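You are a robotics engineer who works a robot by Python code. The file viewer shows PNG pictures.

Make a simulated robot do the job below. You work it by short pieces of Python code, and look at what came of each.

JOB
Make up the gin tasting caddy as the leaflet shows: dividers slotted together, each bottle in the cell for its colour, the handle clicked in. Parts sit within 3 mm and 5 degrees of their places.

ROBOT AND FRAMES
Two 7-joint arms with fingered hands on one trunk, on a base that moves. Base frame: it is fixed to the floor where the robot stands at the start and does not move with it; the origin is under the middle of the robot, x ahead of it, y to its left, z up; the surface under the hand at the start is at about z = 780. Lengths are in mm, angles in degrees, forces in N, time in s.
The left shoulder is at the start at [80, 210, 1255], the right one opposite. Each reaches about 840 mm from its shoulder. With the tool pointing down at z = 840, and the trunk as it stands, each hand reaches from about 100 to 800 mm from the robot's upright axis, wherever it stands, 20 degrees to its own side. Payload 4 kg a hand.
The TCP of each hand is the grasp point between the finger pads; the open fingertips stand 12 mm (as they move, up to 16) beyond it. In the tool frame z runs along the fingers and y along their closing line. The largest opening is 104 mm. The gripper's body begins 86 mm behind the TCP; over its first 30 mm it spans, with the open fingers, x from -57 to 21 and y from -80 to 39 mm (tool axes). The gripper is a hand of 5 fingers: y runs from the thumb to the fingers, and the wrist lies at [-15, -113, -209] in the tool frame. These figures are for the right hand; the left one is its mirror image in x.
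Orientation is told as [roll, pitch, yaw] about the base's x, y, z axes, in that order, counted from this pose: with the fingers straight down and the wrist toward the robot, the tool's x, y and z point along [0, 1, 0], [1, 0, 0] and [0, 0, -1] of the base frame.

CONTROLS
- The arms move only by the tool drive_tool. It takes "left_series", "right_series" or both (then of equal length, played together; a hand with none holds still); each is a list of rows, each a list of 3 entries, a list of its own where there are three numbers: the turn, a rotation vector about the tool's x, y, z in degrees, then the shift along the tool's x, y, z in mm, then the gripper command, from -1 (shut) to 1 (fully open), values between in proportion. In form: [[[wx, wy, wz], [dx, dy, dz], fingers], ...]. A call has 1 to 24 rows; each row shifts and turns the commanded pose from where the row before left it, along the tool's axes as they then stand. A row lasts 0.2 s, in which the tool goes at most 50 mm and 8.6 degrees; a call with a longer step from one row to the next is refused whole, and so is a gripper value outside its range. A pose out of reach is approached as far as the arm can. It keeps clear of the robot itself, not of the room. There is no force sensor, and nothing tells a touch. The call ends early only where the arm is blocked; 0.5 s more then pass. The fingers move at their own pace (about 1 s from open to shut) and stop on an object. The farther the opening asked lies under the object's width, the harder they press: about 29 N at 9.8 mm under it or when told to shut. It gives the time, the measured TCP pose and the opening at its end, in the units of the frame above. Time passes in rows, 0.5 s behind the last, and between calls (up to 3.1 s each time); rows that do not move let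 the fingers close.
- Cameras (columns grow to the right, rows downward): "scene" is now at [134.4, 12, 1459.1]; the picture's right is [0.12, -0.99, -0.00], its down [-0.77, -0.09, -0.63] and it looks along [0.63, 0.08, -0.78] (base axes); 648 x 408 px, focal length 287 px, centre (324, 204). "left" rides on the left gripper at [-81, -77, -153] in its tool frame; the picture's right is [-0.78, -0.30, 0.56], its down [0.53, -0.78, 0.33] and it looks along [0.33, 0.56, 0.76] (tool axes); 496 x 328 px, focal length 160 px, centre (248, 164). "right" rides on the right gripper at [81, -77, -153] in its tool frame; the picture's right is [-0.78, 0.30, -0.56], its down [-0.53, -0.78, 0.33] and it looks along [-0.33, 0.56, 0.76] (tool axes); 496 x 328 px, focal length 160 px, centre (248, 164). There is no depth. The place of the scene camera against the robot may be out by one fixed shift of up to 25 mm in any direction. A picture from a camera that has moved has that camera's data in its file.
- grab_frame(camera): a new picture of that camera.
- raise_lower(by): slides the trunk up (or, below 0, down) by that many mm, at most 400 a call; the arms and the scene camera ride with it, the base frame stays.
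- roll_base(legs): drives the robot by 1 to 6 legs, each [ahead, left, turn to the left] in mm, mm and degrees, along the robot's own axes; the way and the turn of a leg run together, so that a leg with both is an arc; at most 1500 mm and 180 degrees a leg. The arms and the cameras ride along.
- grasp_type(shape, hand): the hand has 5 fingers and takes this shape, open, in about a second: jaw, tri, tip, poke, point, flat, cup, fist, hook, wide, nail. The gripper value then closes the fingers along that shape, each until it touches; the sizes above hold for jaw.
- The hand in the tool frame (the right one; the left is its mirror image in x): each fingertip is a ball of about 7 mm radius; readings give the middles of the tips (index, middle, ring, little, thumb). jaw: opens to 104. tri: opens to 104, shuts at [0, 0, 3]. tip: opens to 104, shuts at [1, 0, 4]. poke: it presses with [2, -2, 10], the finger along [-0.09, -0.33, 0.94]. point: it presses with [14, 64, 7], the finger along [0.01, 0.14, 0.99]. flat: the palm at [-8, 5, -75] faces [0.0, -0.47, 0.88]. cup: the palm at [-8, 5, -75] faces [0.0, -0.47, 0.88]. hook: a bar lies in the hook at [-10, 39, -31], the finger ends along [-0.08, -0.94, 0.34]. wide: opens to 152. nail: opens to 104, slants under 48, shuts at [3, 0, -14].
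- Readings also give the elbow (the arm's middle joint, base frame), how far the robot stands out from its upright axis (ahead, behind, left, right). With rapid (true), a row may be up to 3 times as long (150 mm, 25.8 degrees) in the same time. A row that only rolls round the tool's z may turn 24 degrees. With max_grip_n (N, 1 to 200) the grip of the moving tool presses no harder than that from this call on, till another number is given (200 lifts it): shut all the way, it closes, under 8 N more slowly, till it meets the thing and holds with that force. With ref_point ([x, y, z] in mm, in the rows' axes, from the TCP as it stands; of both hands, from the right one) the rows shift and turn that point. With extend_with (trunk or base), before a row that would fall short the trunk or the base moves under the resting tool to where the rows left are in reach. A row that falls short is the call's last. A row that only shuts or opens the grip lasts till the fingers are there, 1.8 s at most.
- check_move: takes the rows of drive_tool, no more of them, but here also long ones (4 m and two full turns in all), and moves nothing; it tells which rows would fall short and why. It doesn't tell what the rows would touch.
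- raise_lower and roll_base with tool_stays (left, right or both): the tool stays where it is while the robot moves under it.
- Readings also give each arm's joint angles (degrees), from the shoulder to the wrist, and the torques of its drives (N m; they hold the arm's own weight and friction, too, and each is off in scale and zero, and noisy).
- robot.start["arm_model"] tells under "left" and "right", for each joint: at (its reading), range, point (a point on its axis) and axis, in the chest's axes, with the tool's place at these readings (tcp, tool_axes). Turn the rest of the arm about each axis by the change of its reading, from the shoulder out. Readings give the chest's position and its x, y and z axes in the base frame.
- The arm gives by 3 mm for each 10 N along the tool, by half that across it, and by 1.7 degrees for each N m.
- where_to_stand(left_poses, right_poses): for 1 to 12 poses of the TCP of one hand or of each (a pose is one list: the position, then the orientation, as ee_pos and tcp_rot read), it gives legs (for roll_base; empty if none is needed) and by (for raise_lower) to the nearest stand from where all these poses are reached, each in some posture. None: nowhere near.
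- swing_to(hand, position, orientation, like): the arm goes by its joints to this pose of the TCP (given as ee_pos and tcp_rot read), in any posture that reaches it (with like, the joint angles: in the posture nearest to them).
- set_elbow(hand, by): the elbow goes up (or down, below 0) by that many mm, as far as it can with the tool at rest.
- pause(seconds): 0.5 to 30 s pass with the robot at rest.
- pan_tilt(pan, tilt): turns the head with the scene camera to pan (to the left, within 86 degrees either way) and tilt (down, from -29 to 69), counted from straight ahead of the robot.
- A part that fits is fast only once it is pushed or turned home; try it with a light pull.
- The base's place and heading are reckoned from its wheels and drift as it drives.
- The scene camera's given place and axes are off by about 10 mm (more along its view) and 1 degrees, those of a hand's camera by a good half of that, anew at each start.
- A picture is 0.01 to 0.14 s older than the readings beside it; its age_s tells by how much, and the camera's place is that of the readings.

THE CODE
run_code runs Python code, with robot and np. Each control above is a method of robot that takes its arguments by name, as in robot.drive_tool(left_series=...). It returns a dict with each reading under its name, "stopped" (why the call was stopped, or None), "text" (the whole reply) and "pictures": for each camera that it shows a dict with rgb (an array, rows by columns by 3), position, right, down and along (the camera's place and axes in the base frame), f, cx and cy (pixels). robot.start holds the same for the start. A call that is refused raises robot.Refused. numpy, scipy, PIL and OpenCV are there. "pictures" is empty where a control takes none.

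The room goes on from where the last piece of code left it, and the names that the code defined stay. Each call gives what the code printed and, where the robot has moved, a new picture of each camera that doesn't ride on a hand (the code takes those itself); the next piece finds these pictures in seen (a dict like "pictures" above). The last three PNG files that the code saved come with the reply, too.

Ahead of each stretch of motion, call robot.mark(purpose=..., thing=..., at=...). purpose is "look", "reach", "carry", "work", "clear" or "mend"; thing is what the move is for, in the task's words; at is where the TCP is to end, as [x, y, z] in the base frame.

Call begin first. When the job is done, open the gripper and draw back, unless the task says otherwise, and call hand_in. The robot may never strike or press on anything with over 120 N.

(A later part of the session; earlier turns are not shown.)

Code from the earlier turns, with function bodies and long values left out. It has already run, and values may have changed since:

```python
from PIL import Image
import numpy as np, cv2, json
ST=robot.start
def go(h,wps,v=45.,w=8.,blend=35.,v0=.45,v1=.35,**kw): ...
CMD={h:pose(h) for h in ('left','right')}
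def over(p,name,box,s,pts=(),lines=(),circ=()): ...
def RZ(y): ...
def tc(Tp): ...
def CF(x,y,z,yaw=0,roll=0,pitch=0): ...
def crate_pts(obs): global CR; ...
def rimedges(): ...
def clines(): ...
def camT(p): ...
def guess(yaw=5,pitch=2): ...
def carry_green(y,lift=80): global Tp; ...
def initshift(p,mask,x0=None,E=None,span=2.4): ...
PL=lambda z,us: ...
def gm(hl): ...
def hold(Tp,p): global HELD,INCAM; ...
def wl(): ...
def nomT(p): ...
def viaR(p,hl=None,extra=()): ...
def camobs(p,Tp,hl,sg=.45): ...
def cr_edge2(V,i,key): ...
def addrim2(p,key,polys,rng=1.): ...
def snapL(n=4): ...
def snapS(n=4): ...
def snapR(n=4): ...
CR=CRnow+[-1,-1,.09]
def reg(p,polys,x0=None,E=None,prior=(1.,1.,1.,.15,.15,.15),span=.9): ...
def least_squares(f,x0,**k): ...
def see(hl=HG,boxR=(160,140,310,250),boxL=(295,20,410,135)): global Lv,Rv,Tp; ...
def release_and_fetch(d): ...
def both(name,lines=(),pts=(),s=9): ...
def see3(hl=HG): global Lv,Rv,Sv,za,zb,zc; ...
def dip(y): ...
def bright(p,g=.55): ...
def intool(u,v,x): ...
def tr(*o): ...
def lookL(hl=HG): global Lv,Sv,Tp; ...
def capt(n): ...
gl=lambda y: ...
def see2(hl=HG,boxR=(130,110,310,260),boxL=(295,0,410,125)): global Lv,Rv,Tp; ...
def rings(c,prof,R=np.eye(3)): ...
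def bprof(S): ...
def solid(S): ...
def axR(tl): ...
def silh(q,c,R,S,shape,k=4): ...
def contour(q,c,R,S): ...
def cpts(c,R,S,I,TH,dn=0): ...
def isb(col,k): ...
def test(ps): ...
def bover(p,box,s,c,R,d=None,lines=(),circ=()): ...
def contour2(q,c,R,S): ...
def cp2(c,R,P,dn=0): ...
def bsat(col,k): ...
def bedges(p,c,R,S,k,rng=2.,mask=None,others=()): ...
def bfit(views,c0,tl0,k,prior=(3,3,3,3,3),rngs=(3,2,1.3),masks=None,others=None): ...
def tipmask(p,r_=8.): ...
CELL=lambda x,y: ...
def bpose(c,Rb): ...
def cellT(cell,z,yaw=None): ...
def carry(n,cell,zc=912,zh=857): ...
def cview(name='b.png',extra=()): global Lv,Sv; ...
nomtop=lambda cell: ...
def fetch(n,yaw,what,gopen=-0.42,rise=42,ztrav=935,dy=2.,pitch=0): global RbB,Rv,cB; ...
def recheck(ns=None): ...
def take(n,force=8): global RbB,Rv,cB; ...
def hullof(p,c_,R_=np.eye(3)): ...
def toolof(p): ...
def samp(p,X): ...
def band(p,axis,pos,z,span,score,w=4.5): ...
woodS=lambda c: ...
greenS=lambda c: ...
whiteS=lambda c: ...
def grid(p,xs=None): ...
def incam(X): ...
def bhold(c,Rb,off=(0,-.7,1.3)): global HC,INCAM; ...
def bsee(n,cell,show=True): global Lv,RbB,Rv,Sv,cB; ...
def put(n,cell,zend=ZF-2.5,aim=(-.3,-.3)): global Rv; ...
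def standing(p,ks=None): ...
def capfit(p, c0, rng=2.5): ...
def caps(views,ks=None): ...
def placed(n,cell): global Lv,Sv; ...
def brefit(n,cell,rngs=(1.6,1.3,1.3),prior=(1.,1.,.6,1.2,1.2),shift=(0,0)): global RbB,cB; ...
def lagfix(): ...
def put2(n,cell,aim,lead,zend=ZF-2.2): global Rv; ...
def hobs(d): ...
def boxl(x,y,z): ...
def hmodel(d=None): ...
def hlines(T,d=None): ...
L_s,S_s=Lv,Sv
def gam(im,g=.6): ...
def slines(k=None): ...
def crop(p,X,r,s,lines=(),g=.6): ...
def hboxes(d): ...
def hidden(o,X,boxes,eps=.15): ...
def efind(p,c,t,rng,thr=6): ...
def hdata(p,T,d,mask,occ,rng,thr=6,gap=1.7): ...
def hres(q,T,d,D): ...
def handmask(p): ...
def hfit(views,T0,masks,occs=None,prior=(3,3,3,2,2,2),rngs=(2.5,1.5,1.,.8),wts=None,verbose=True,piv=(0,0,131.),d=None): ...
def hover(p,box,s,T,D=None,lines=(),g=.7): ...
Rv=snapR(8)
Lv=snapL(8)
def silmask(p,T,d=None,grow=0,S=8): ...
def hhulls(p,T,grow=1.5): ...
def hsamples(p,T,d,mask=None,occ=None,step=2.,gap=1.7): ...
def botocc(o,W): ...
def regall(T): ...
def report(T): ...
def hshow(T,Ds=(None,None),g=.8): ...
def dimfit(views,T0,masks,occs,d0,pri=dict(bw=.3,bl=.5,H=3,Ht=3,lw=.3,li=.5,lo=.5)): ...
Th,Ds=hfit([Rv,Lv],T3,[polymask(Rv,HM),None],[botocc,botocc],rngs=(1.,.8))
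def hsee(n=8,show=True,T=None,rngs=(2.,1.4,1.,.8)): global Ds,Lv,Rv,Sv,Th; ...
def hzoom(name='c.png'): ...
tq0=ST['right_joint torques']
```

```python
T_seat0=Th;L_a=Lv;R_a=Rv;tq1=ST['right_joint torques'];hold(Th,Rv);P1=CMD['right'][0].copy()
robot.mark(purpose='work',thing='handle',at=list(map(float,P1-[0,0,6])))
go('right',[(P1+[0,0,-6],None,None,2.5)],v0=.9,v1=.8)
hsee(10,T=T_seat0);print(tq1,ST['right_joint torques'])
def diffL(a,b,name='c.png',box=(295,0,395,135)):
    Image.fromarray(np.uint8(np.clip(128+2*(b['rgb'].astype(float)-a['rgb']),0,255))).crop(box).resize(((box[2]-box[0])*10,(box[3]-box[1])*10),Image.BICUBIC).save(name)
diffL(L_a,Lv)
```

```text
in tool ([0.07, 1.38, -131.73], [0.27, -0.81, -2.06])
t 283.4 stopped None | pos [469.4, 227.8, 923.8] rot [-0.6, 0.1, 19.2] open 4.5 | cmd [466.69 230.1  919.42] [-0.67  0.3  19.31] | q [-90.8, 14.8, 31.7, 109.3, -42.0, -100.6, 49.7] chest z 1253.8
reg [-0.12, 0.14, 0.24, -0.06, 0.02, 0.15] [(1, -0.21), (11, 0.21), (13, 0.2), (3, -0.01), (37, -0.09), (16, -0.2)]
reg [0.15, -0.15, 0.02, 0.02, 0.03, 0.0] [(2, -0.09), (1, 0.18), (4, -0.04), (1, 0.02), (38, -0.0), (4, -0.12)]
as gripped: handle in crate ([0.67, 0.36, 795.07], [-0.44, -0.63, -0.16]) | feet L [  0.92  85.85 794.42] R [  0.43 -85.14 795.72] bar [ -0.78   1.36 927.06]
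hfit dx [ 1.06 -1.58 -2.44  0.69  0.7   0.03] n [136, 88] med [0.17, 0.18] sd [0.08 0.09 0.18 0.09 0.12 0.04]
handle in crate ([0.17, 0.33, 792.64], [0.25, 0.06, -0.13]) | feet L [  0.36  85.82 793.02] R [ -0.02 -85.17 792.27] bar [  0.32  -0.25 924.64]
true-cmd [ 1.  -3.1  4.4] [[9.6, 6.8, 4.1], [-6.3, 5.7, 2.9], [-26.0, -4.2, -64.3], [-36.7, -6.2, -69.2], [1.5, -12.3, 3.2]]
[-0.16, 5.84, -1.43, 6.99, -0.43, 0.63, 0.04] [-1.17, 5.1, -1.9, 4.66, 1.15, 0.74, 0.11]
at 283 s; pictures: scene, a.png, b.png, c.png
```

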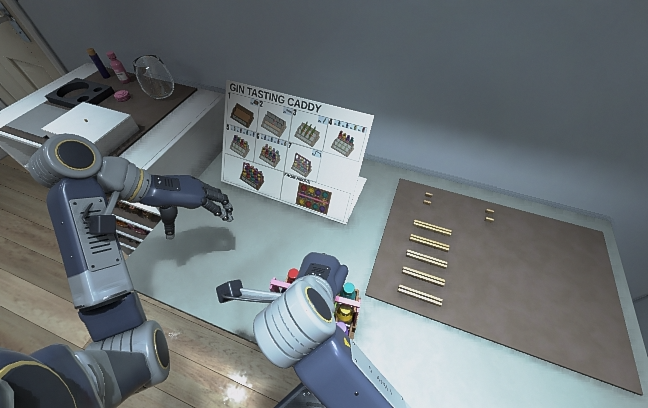

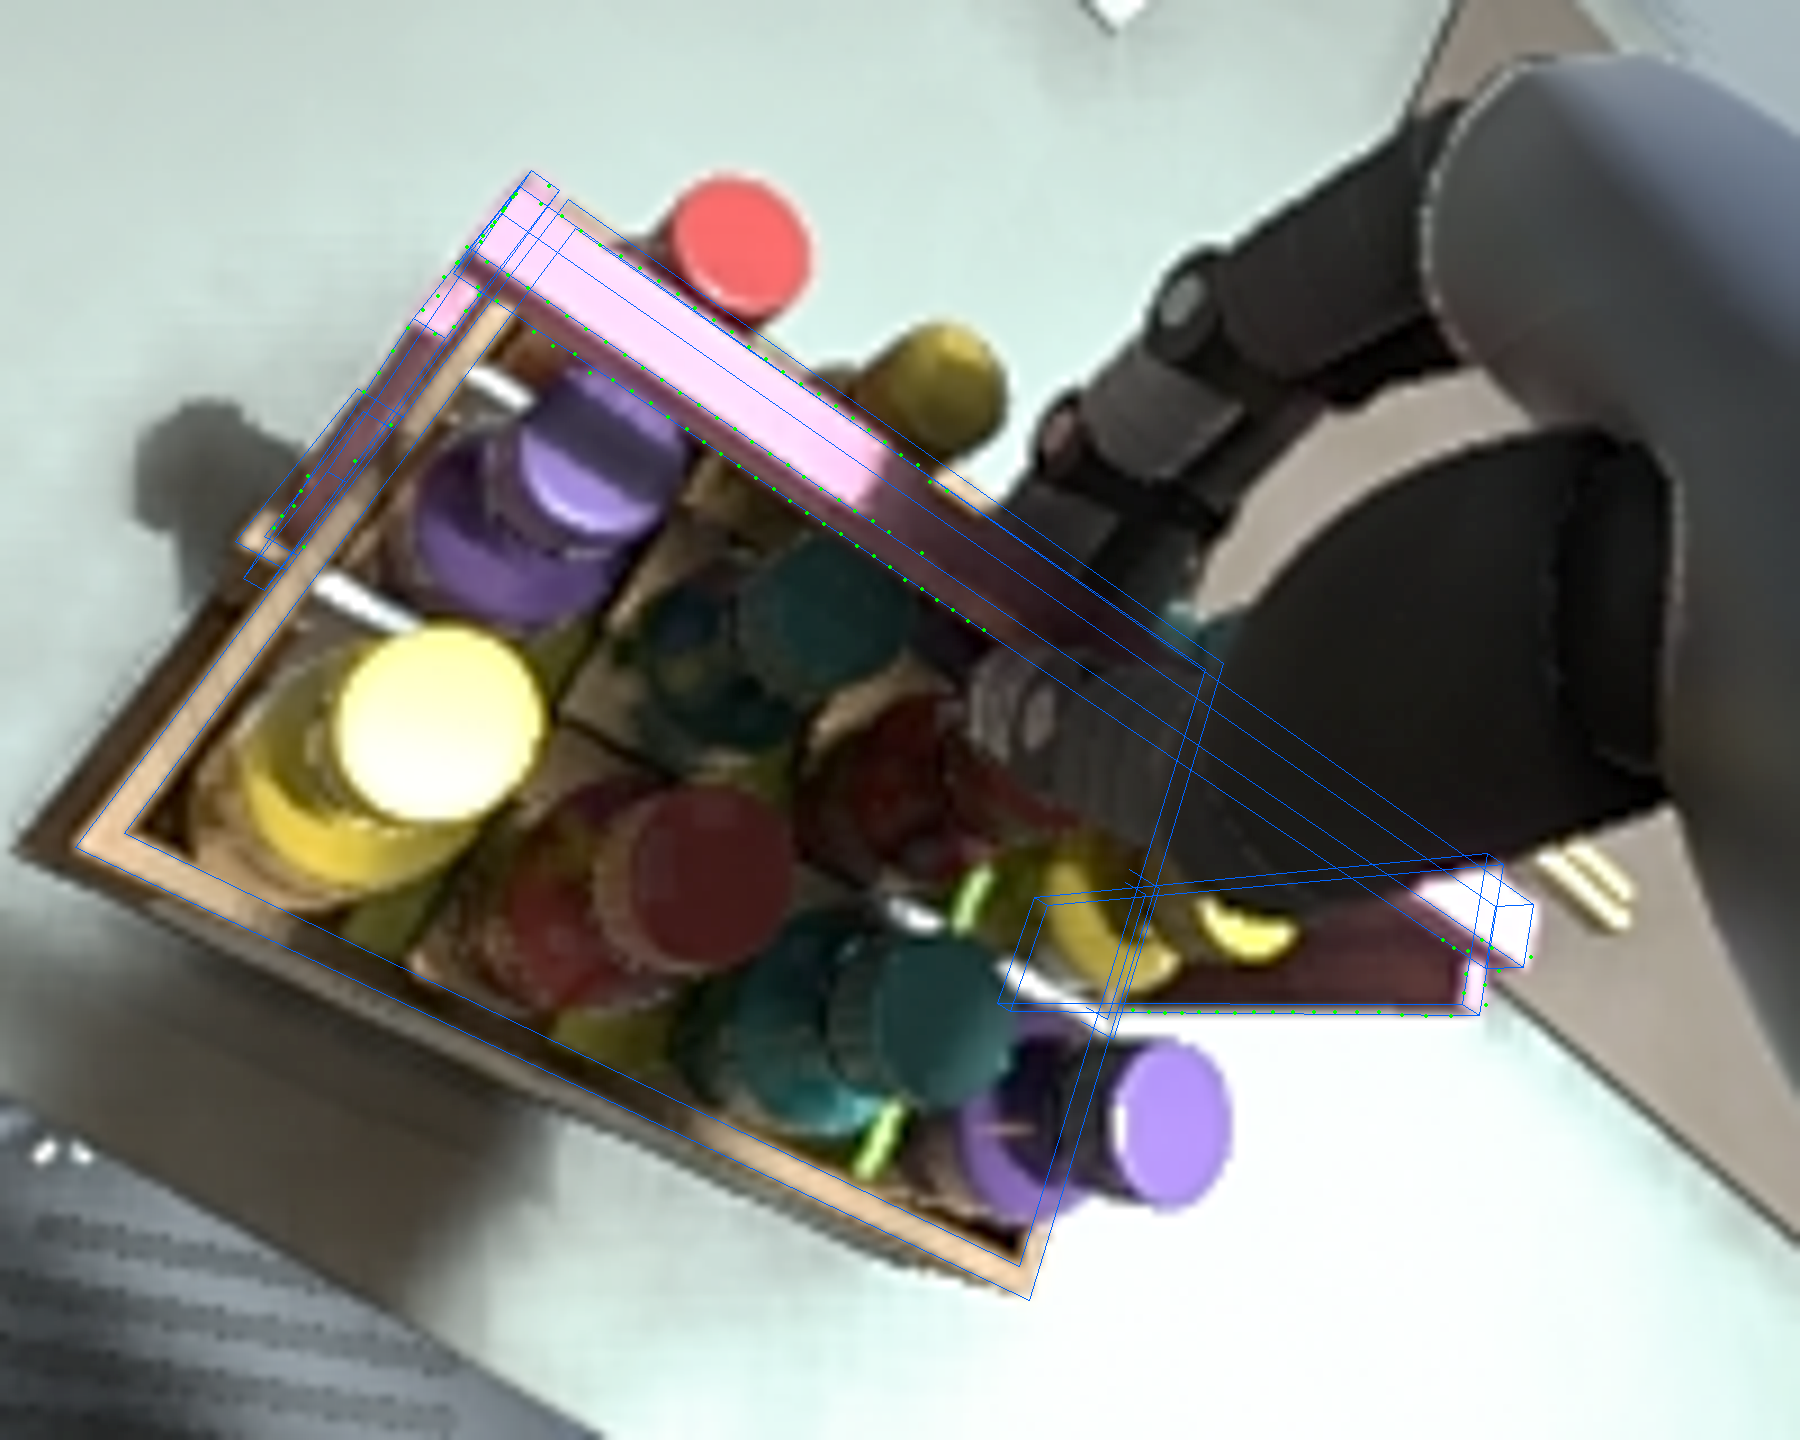

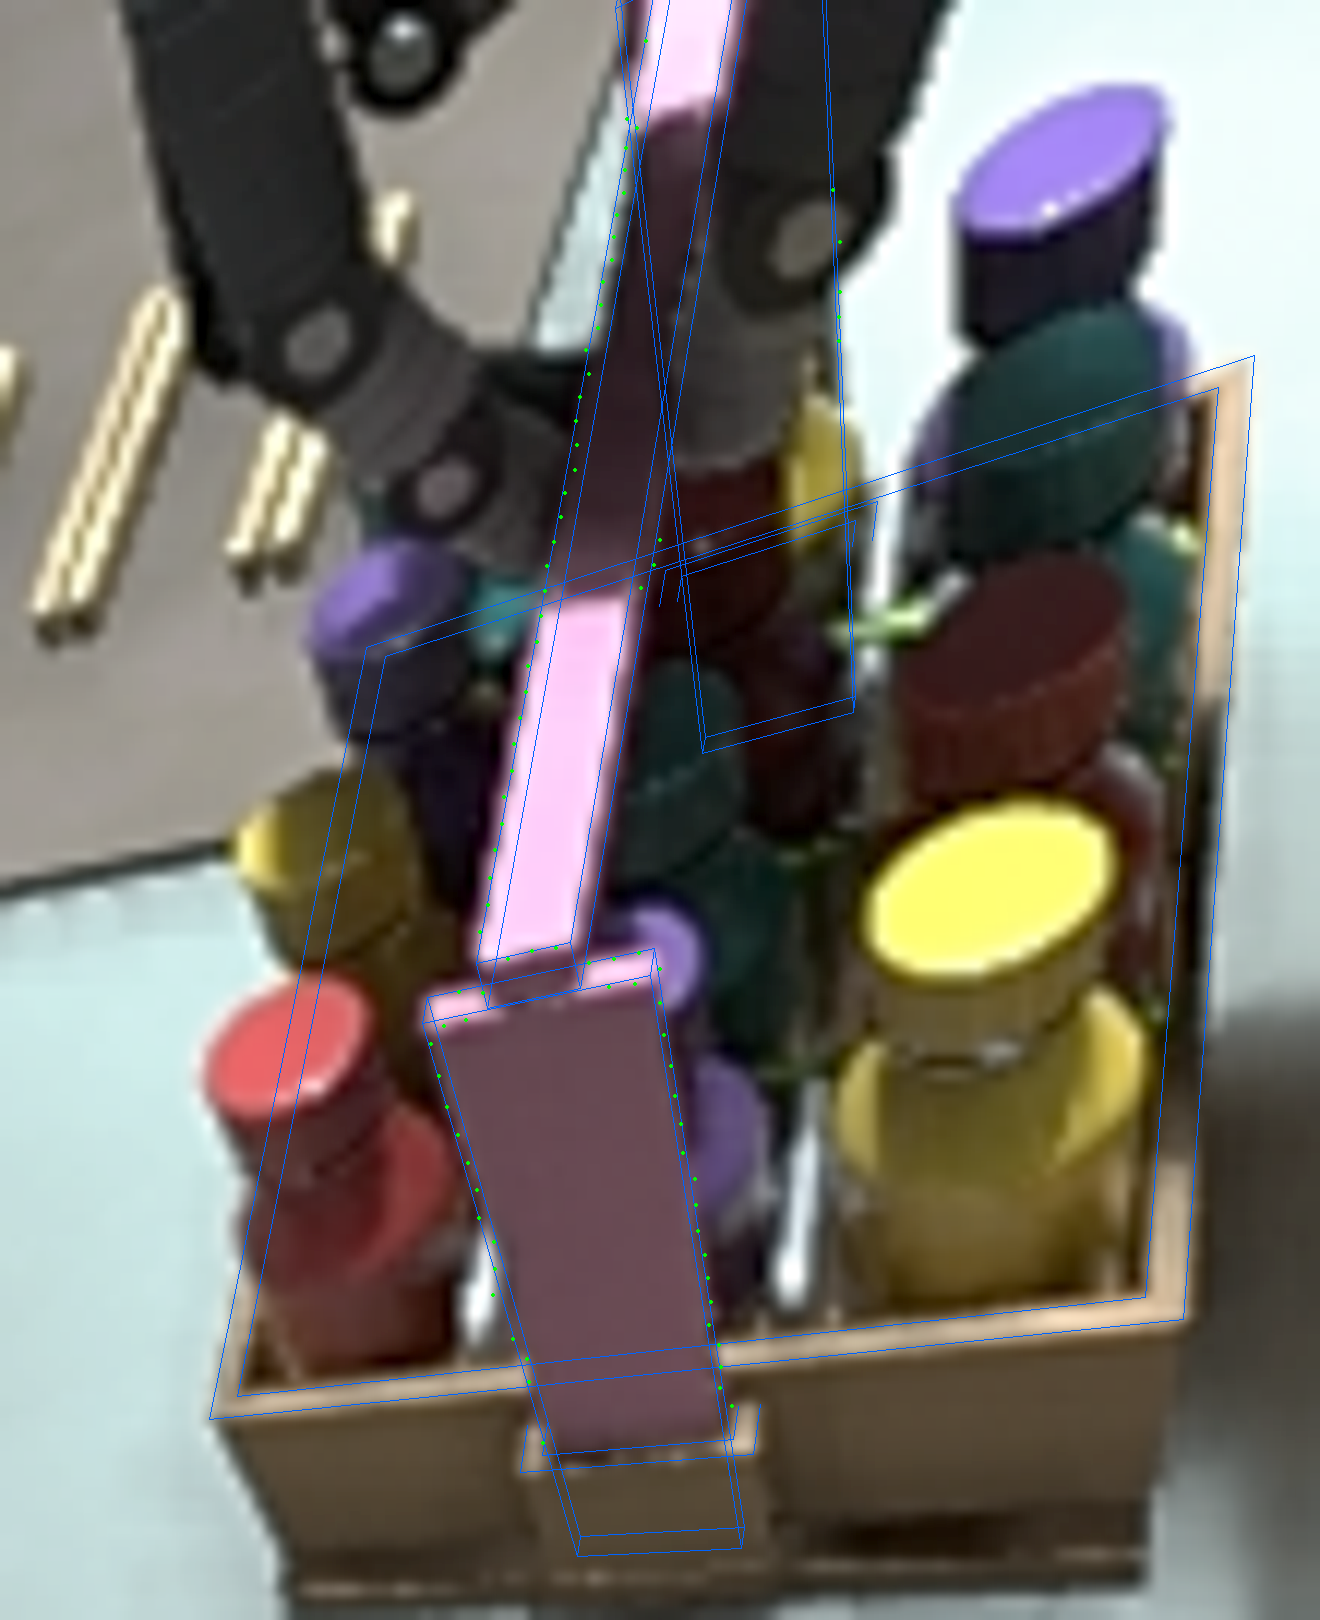

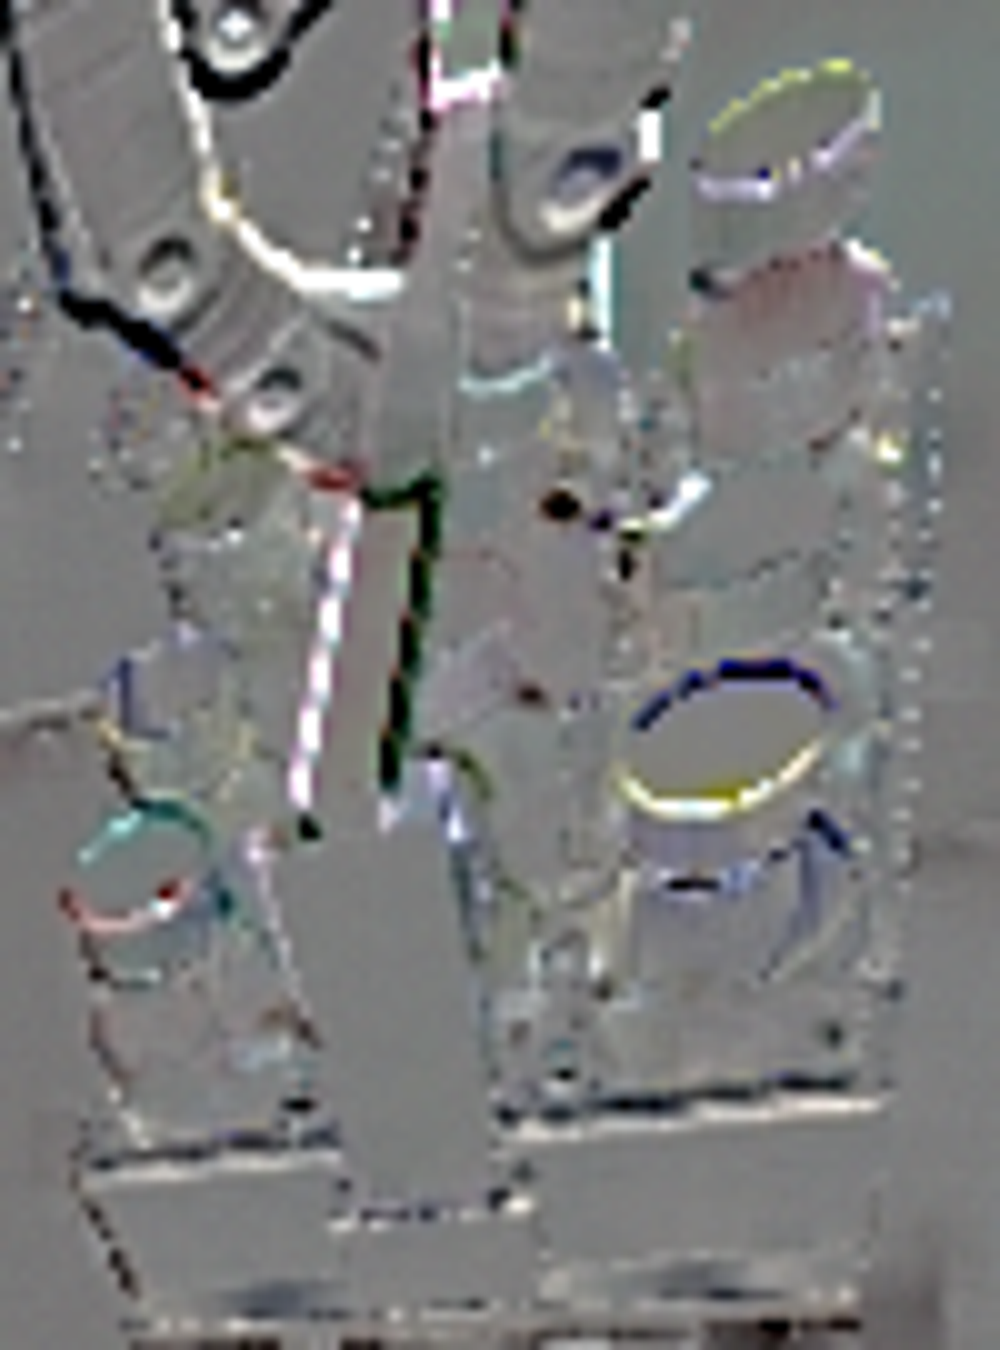

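```python
T_seat1=Th;L_b=Lv;R_b=Rv;tq2=ST['right_joint torques']
P2=CMD['right'][0]+RZ(CR[2])@[-.8,.8,-4]
robot.mark(purpose='work',thing='handle',at=list(map(float,P2)))
go('right',[(P2,None,None,2.5)],v0=.9,v1=.8,max_grip_n=20)
hsee(10,T=T_seat1);print(tq2,ST['right_joint torques']);diffL(L_b,Lv)
```

```text
t 284.3 stopped None | pos [465.0, 228.5, 913.6] rot [-0.8, 0.4, 19.4] open 3.5 | cmd [465.69 230.62 915.42] [-0.67  0.3  19.31] | q [-91.3, 13.6, 31.5, 108.2, -41.2, -99.8, 51.3] chest z 1253.8
reg [0.04, 2.0, 0.68, -0.04, 0.01, 0.0] [(6, 0.27), (13, 0.28), (2, -0.15), (28, -0.05), (15, -0.21)]
reg [0.18, -0.01, 0.02, -0.0, 0.03, 0.0] [(2, -0.09), (1, 0.2), (4, -0.04), (1, 0.01), (38, 0.01), (4, -0.09)]
as gripped: handle in crate ([0.17, 0.33, 792.64], [0.25, 0.06, -0.13]) | feet L [  0.36  85.82 793.02] R [ -0.02 -85.17 792.27] bar [  0.32  -0.25 924.64]
hfit dx [ 0.32 -0.33  0.35  0.2   0.11  0.1 ] n [129, 81] med [0.12, 0.21] sd [0.09 0.08 0.16 0.08 0.12 0.04]
handle in crate ([0.23, 0.45, 792.99], [0.45, 0.18, -0.03]) | feet L [  0.28  85.94 793.66] R [  0.19 -85.05 792.32] bar [  0.64  -0.59 924.98]
true-cmd [-1.5 -2.  -2. ] [[7.7, 4.9, 2.6], [-10.3, 0.0, 0.0], [-26.0, -4.2, -64.3], [-36.7, -6.2, -69.2], [1.3, -5.4, 0.8]]
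[-1.17, 5.1, -1.9, 4.66, 1.15, 0.74, 0.11] [0.53, 7.57, -1.33, 11.48, -2.43, 1.99, 0.17]
at 284 s; pictures: scene, a.png, b.png, c.png
```

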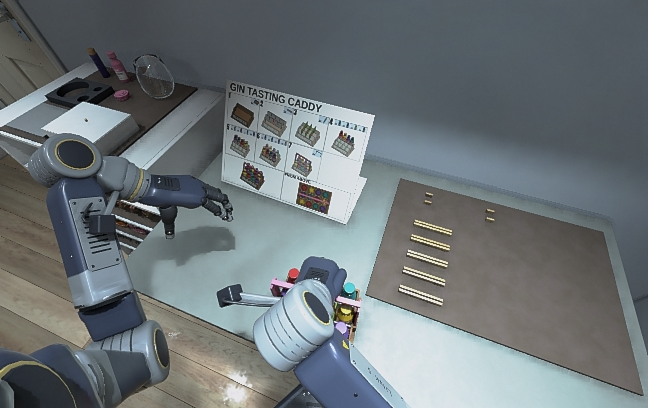

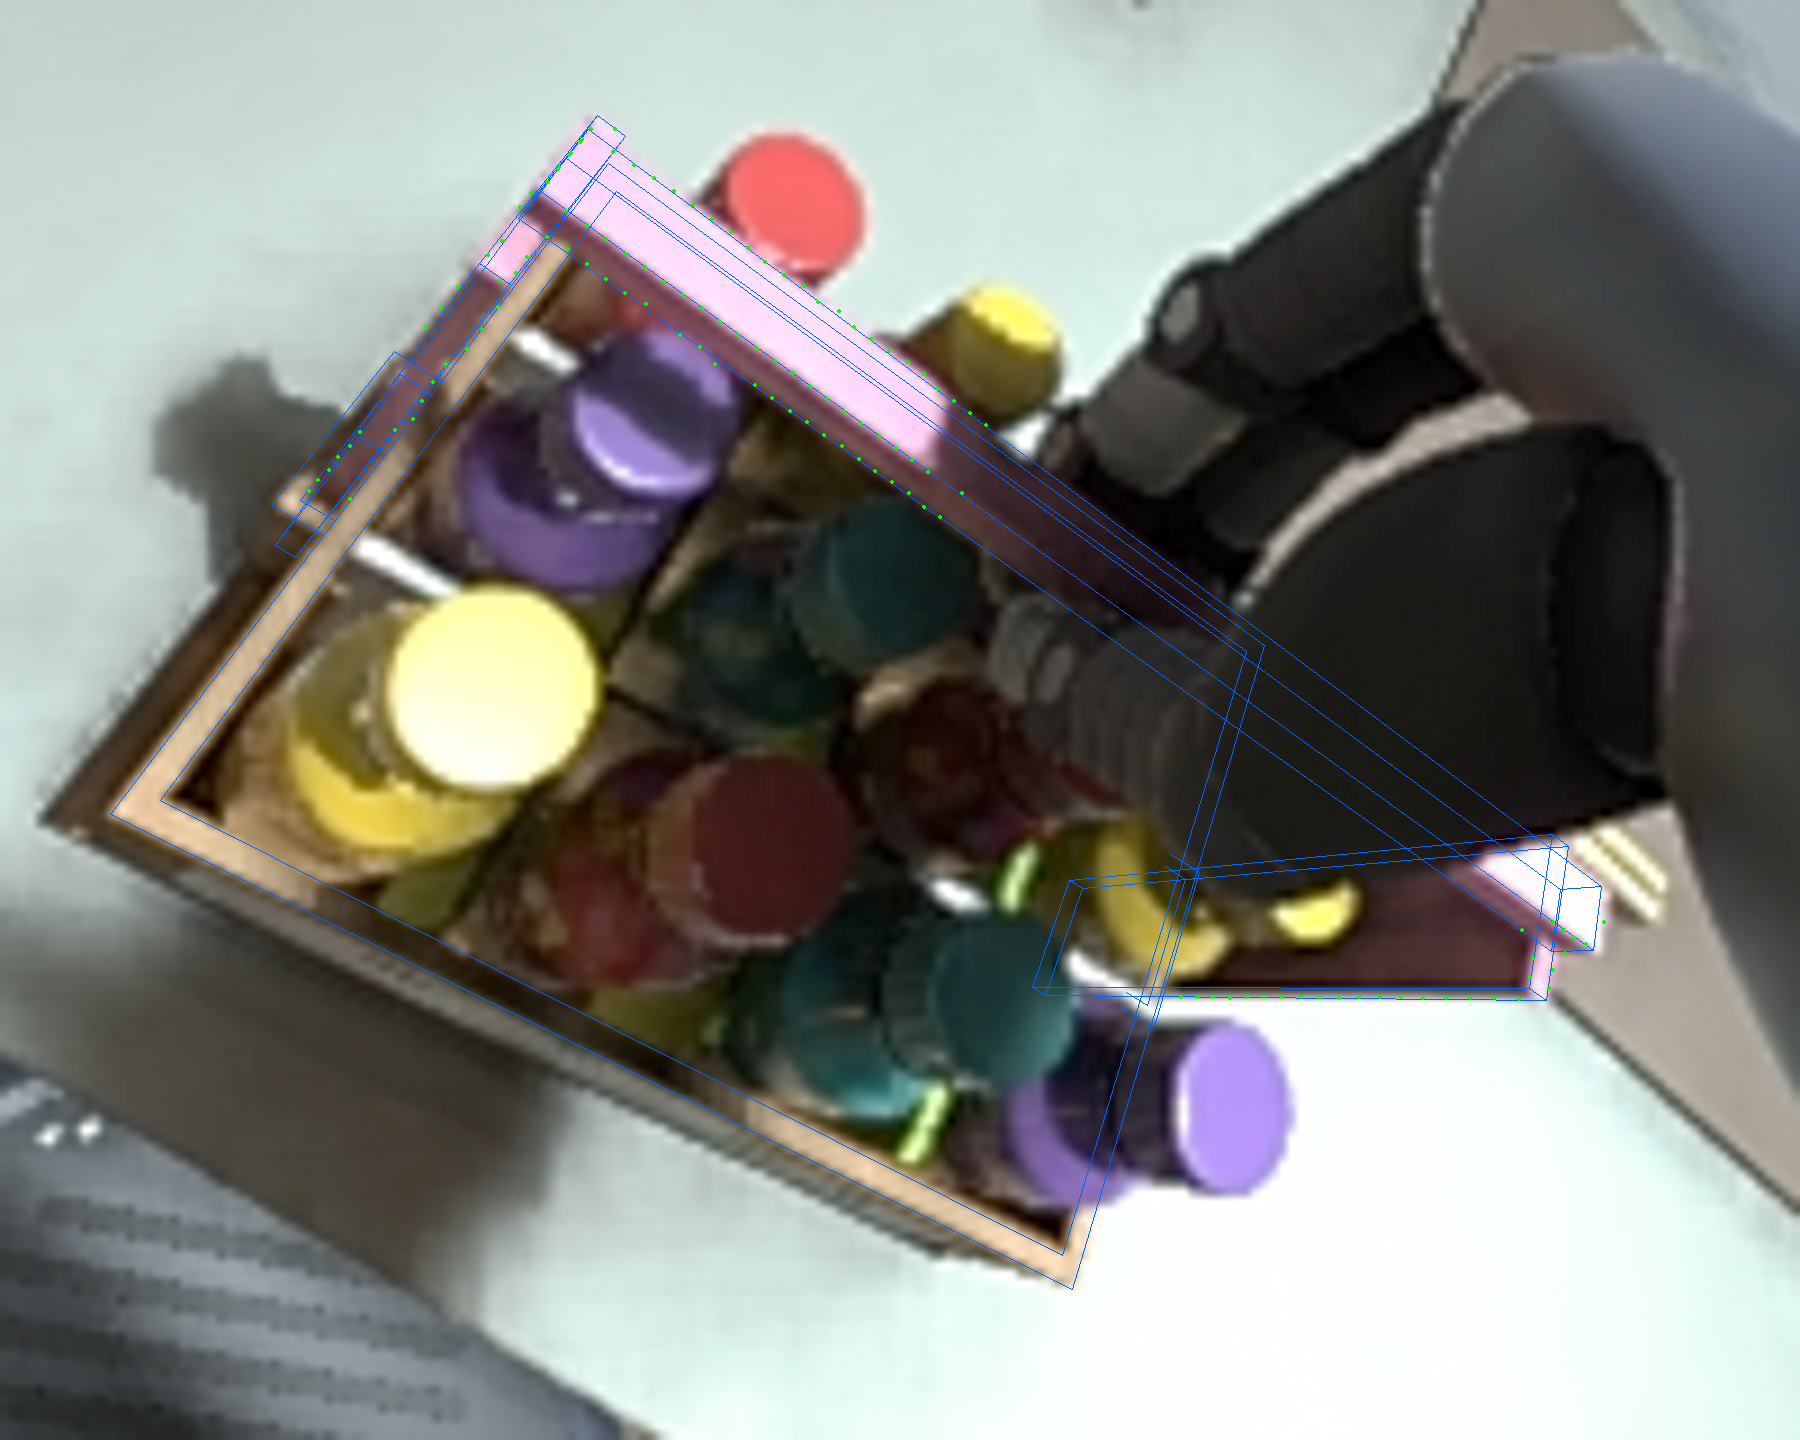

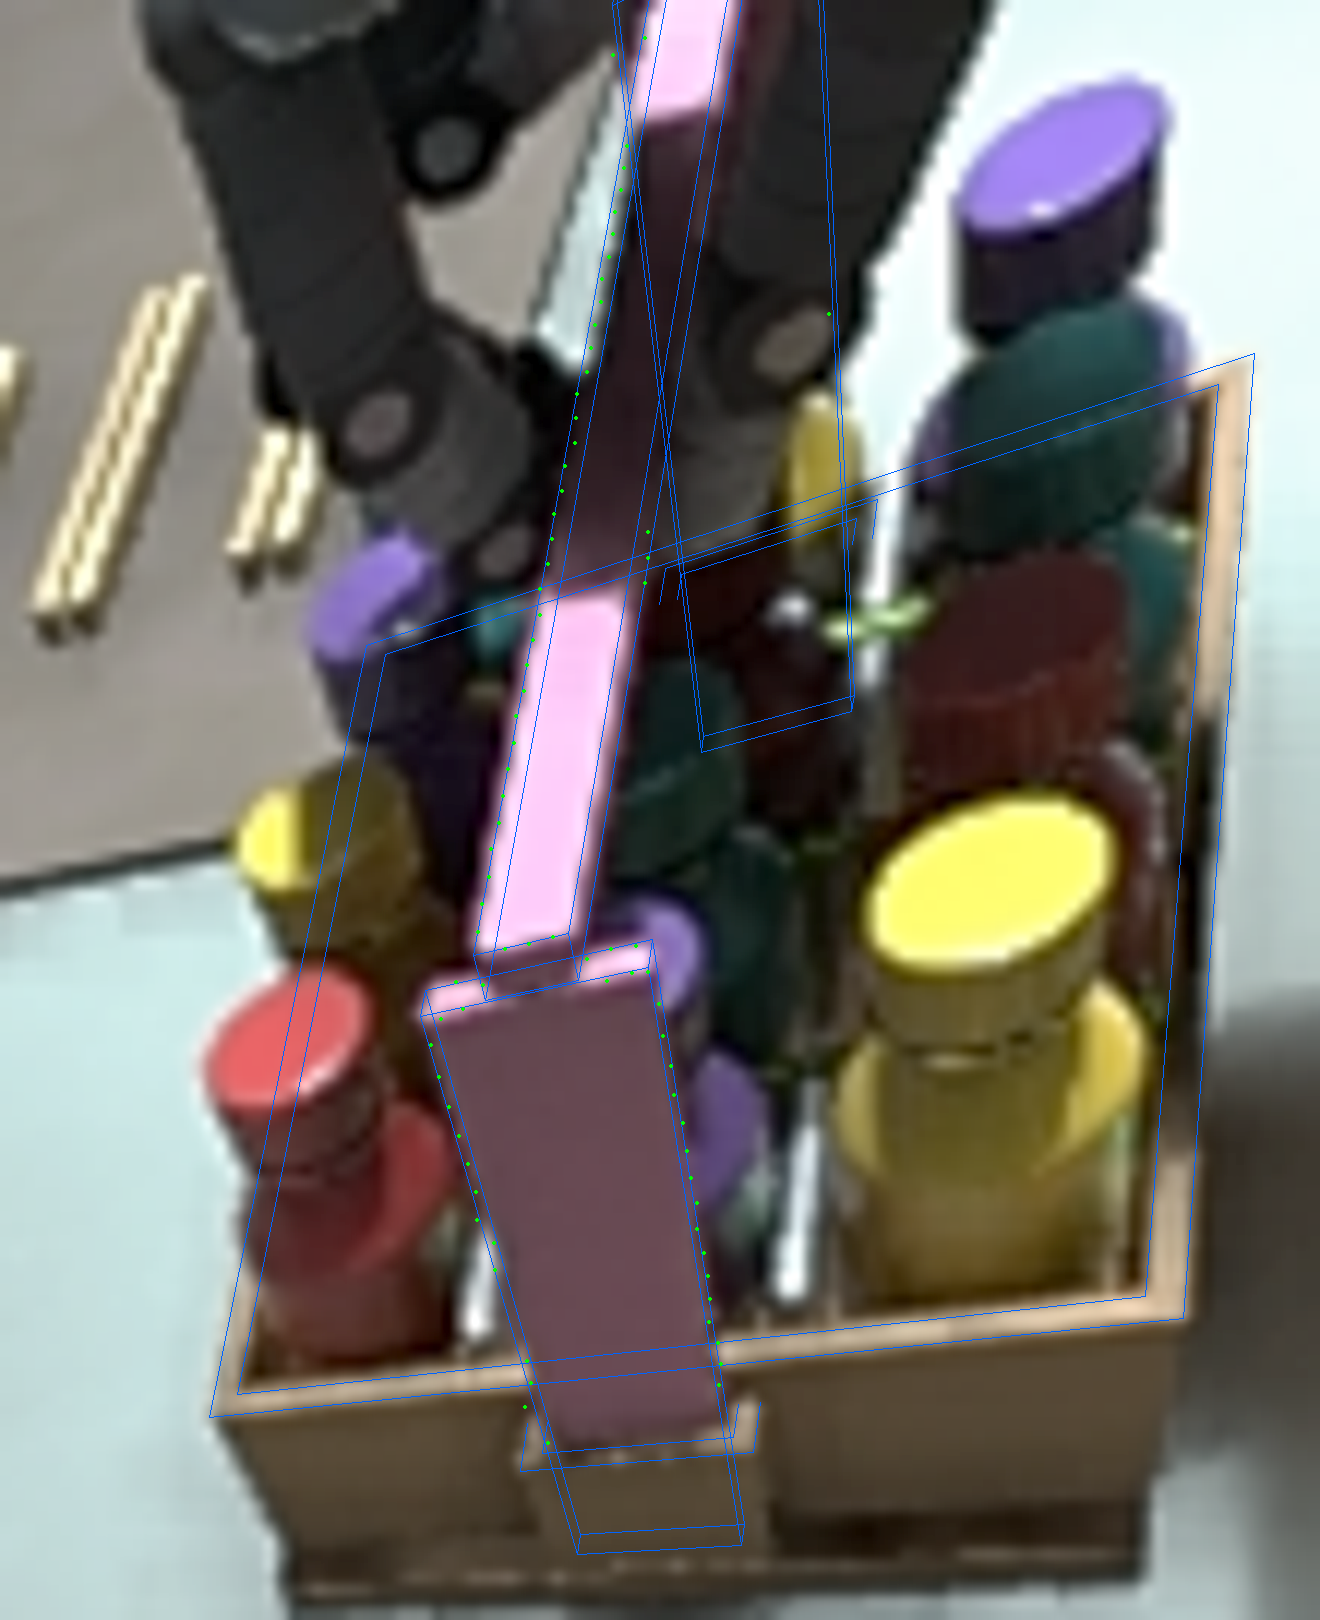

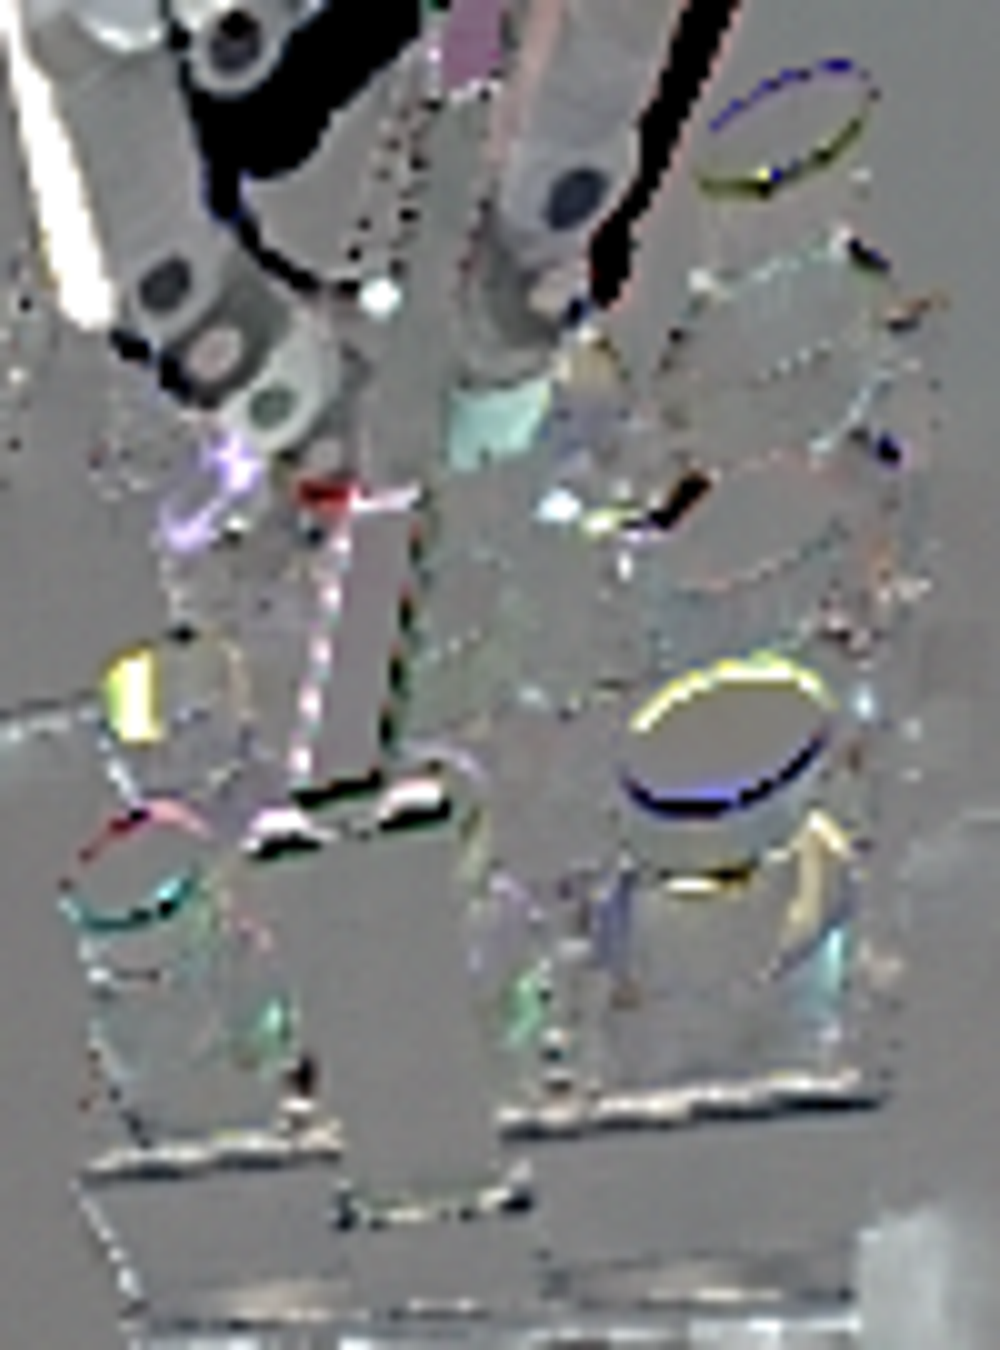

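```python
AM=robot.start['arm_model']['right'];print(type(AM),AM if not isinstance(AM,dict) else {k:(v if k!='joints' else '...') for k,v in AM.items()})
diffL(L_s,Lv,'a.png');diffL(L_a,Lv,'b.png')
gam(over(Lv,None,(305,5,365,70),22),.55).save('c.png')
```

```text
<class 'dict'> {'at': [9.54, 37.3, 1.47, 99.68, 5.85, -100.39, -8.02], 'range': [[-107.0, 107.0], [-66.0, 124.0], [-147.0, 147.0], [2.0, 147.0], [-164.0, 164.0], [-115.0, 115.0], [-172.0, 172.0]], 'point': [[76.8, -209.8, 70.3], [76.9, -209.9, 0.3], [130.9, -218.9, -71.2], [241.2, -236.9, -250.1], [290.8, -247.6, -166.1], [426.8, -275.7, -16.7], [469.1, -275.7, -72.4]], 'axis': [[0.0024, -0.0001, -1.0], [-0.1657, -0.9862, -0.0003], [0.5995, -0.1005, -0.794], [-0.1858, -0.9825, -0.0159], [0.6666, -0.1379, 0.7326], [-0.1112, -0.9901, -0.0851], [0.6048, 0.0005, -0.7964]], 'slides': [False, False, False, False, False, False, False], 'tcp': [541.0, -260.6, -225.5], 'tool_axes': [[0.0001, 1.0, 0.0008], [1.0, -0.0001, 0.0038], [0.0038, 0.0008, -1.0]]}
at 284 s; pictures: a.png, b.png, c.png
```

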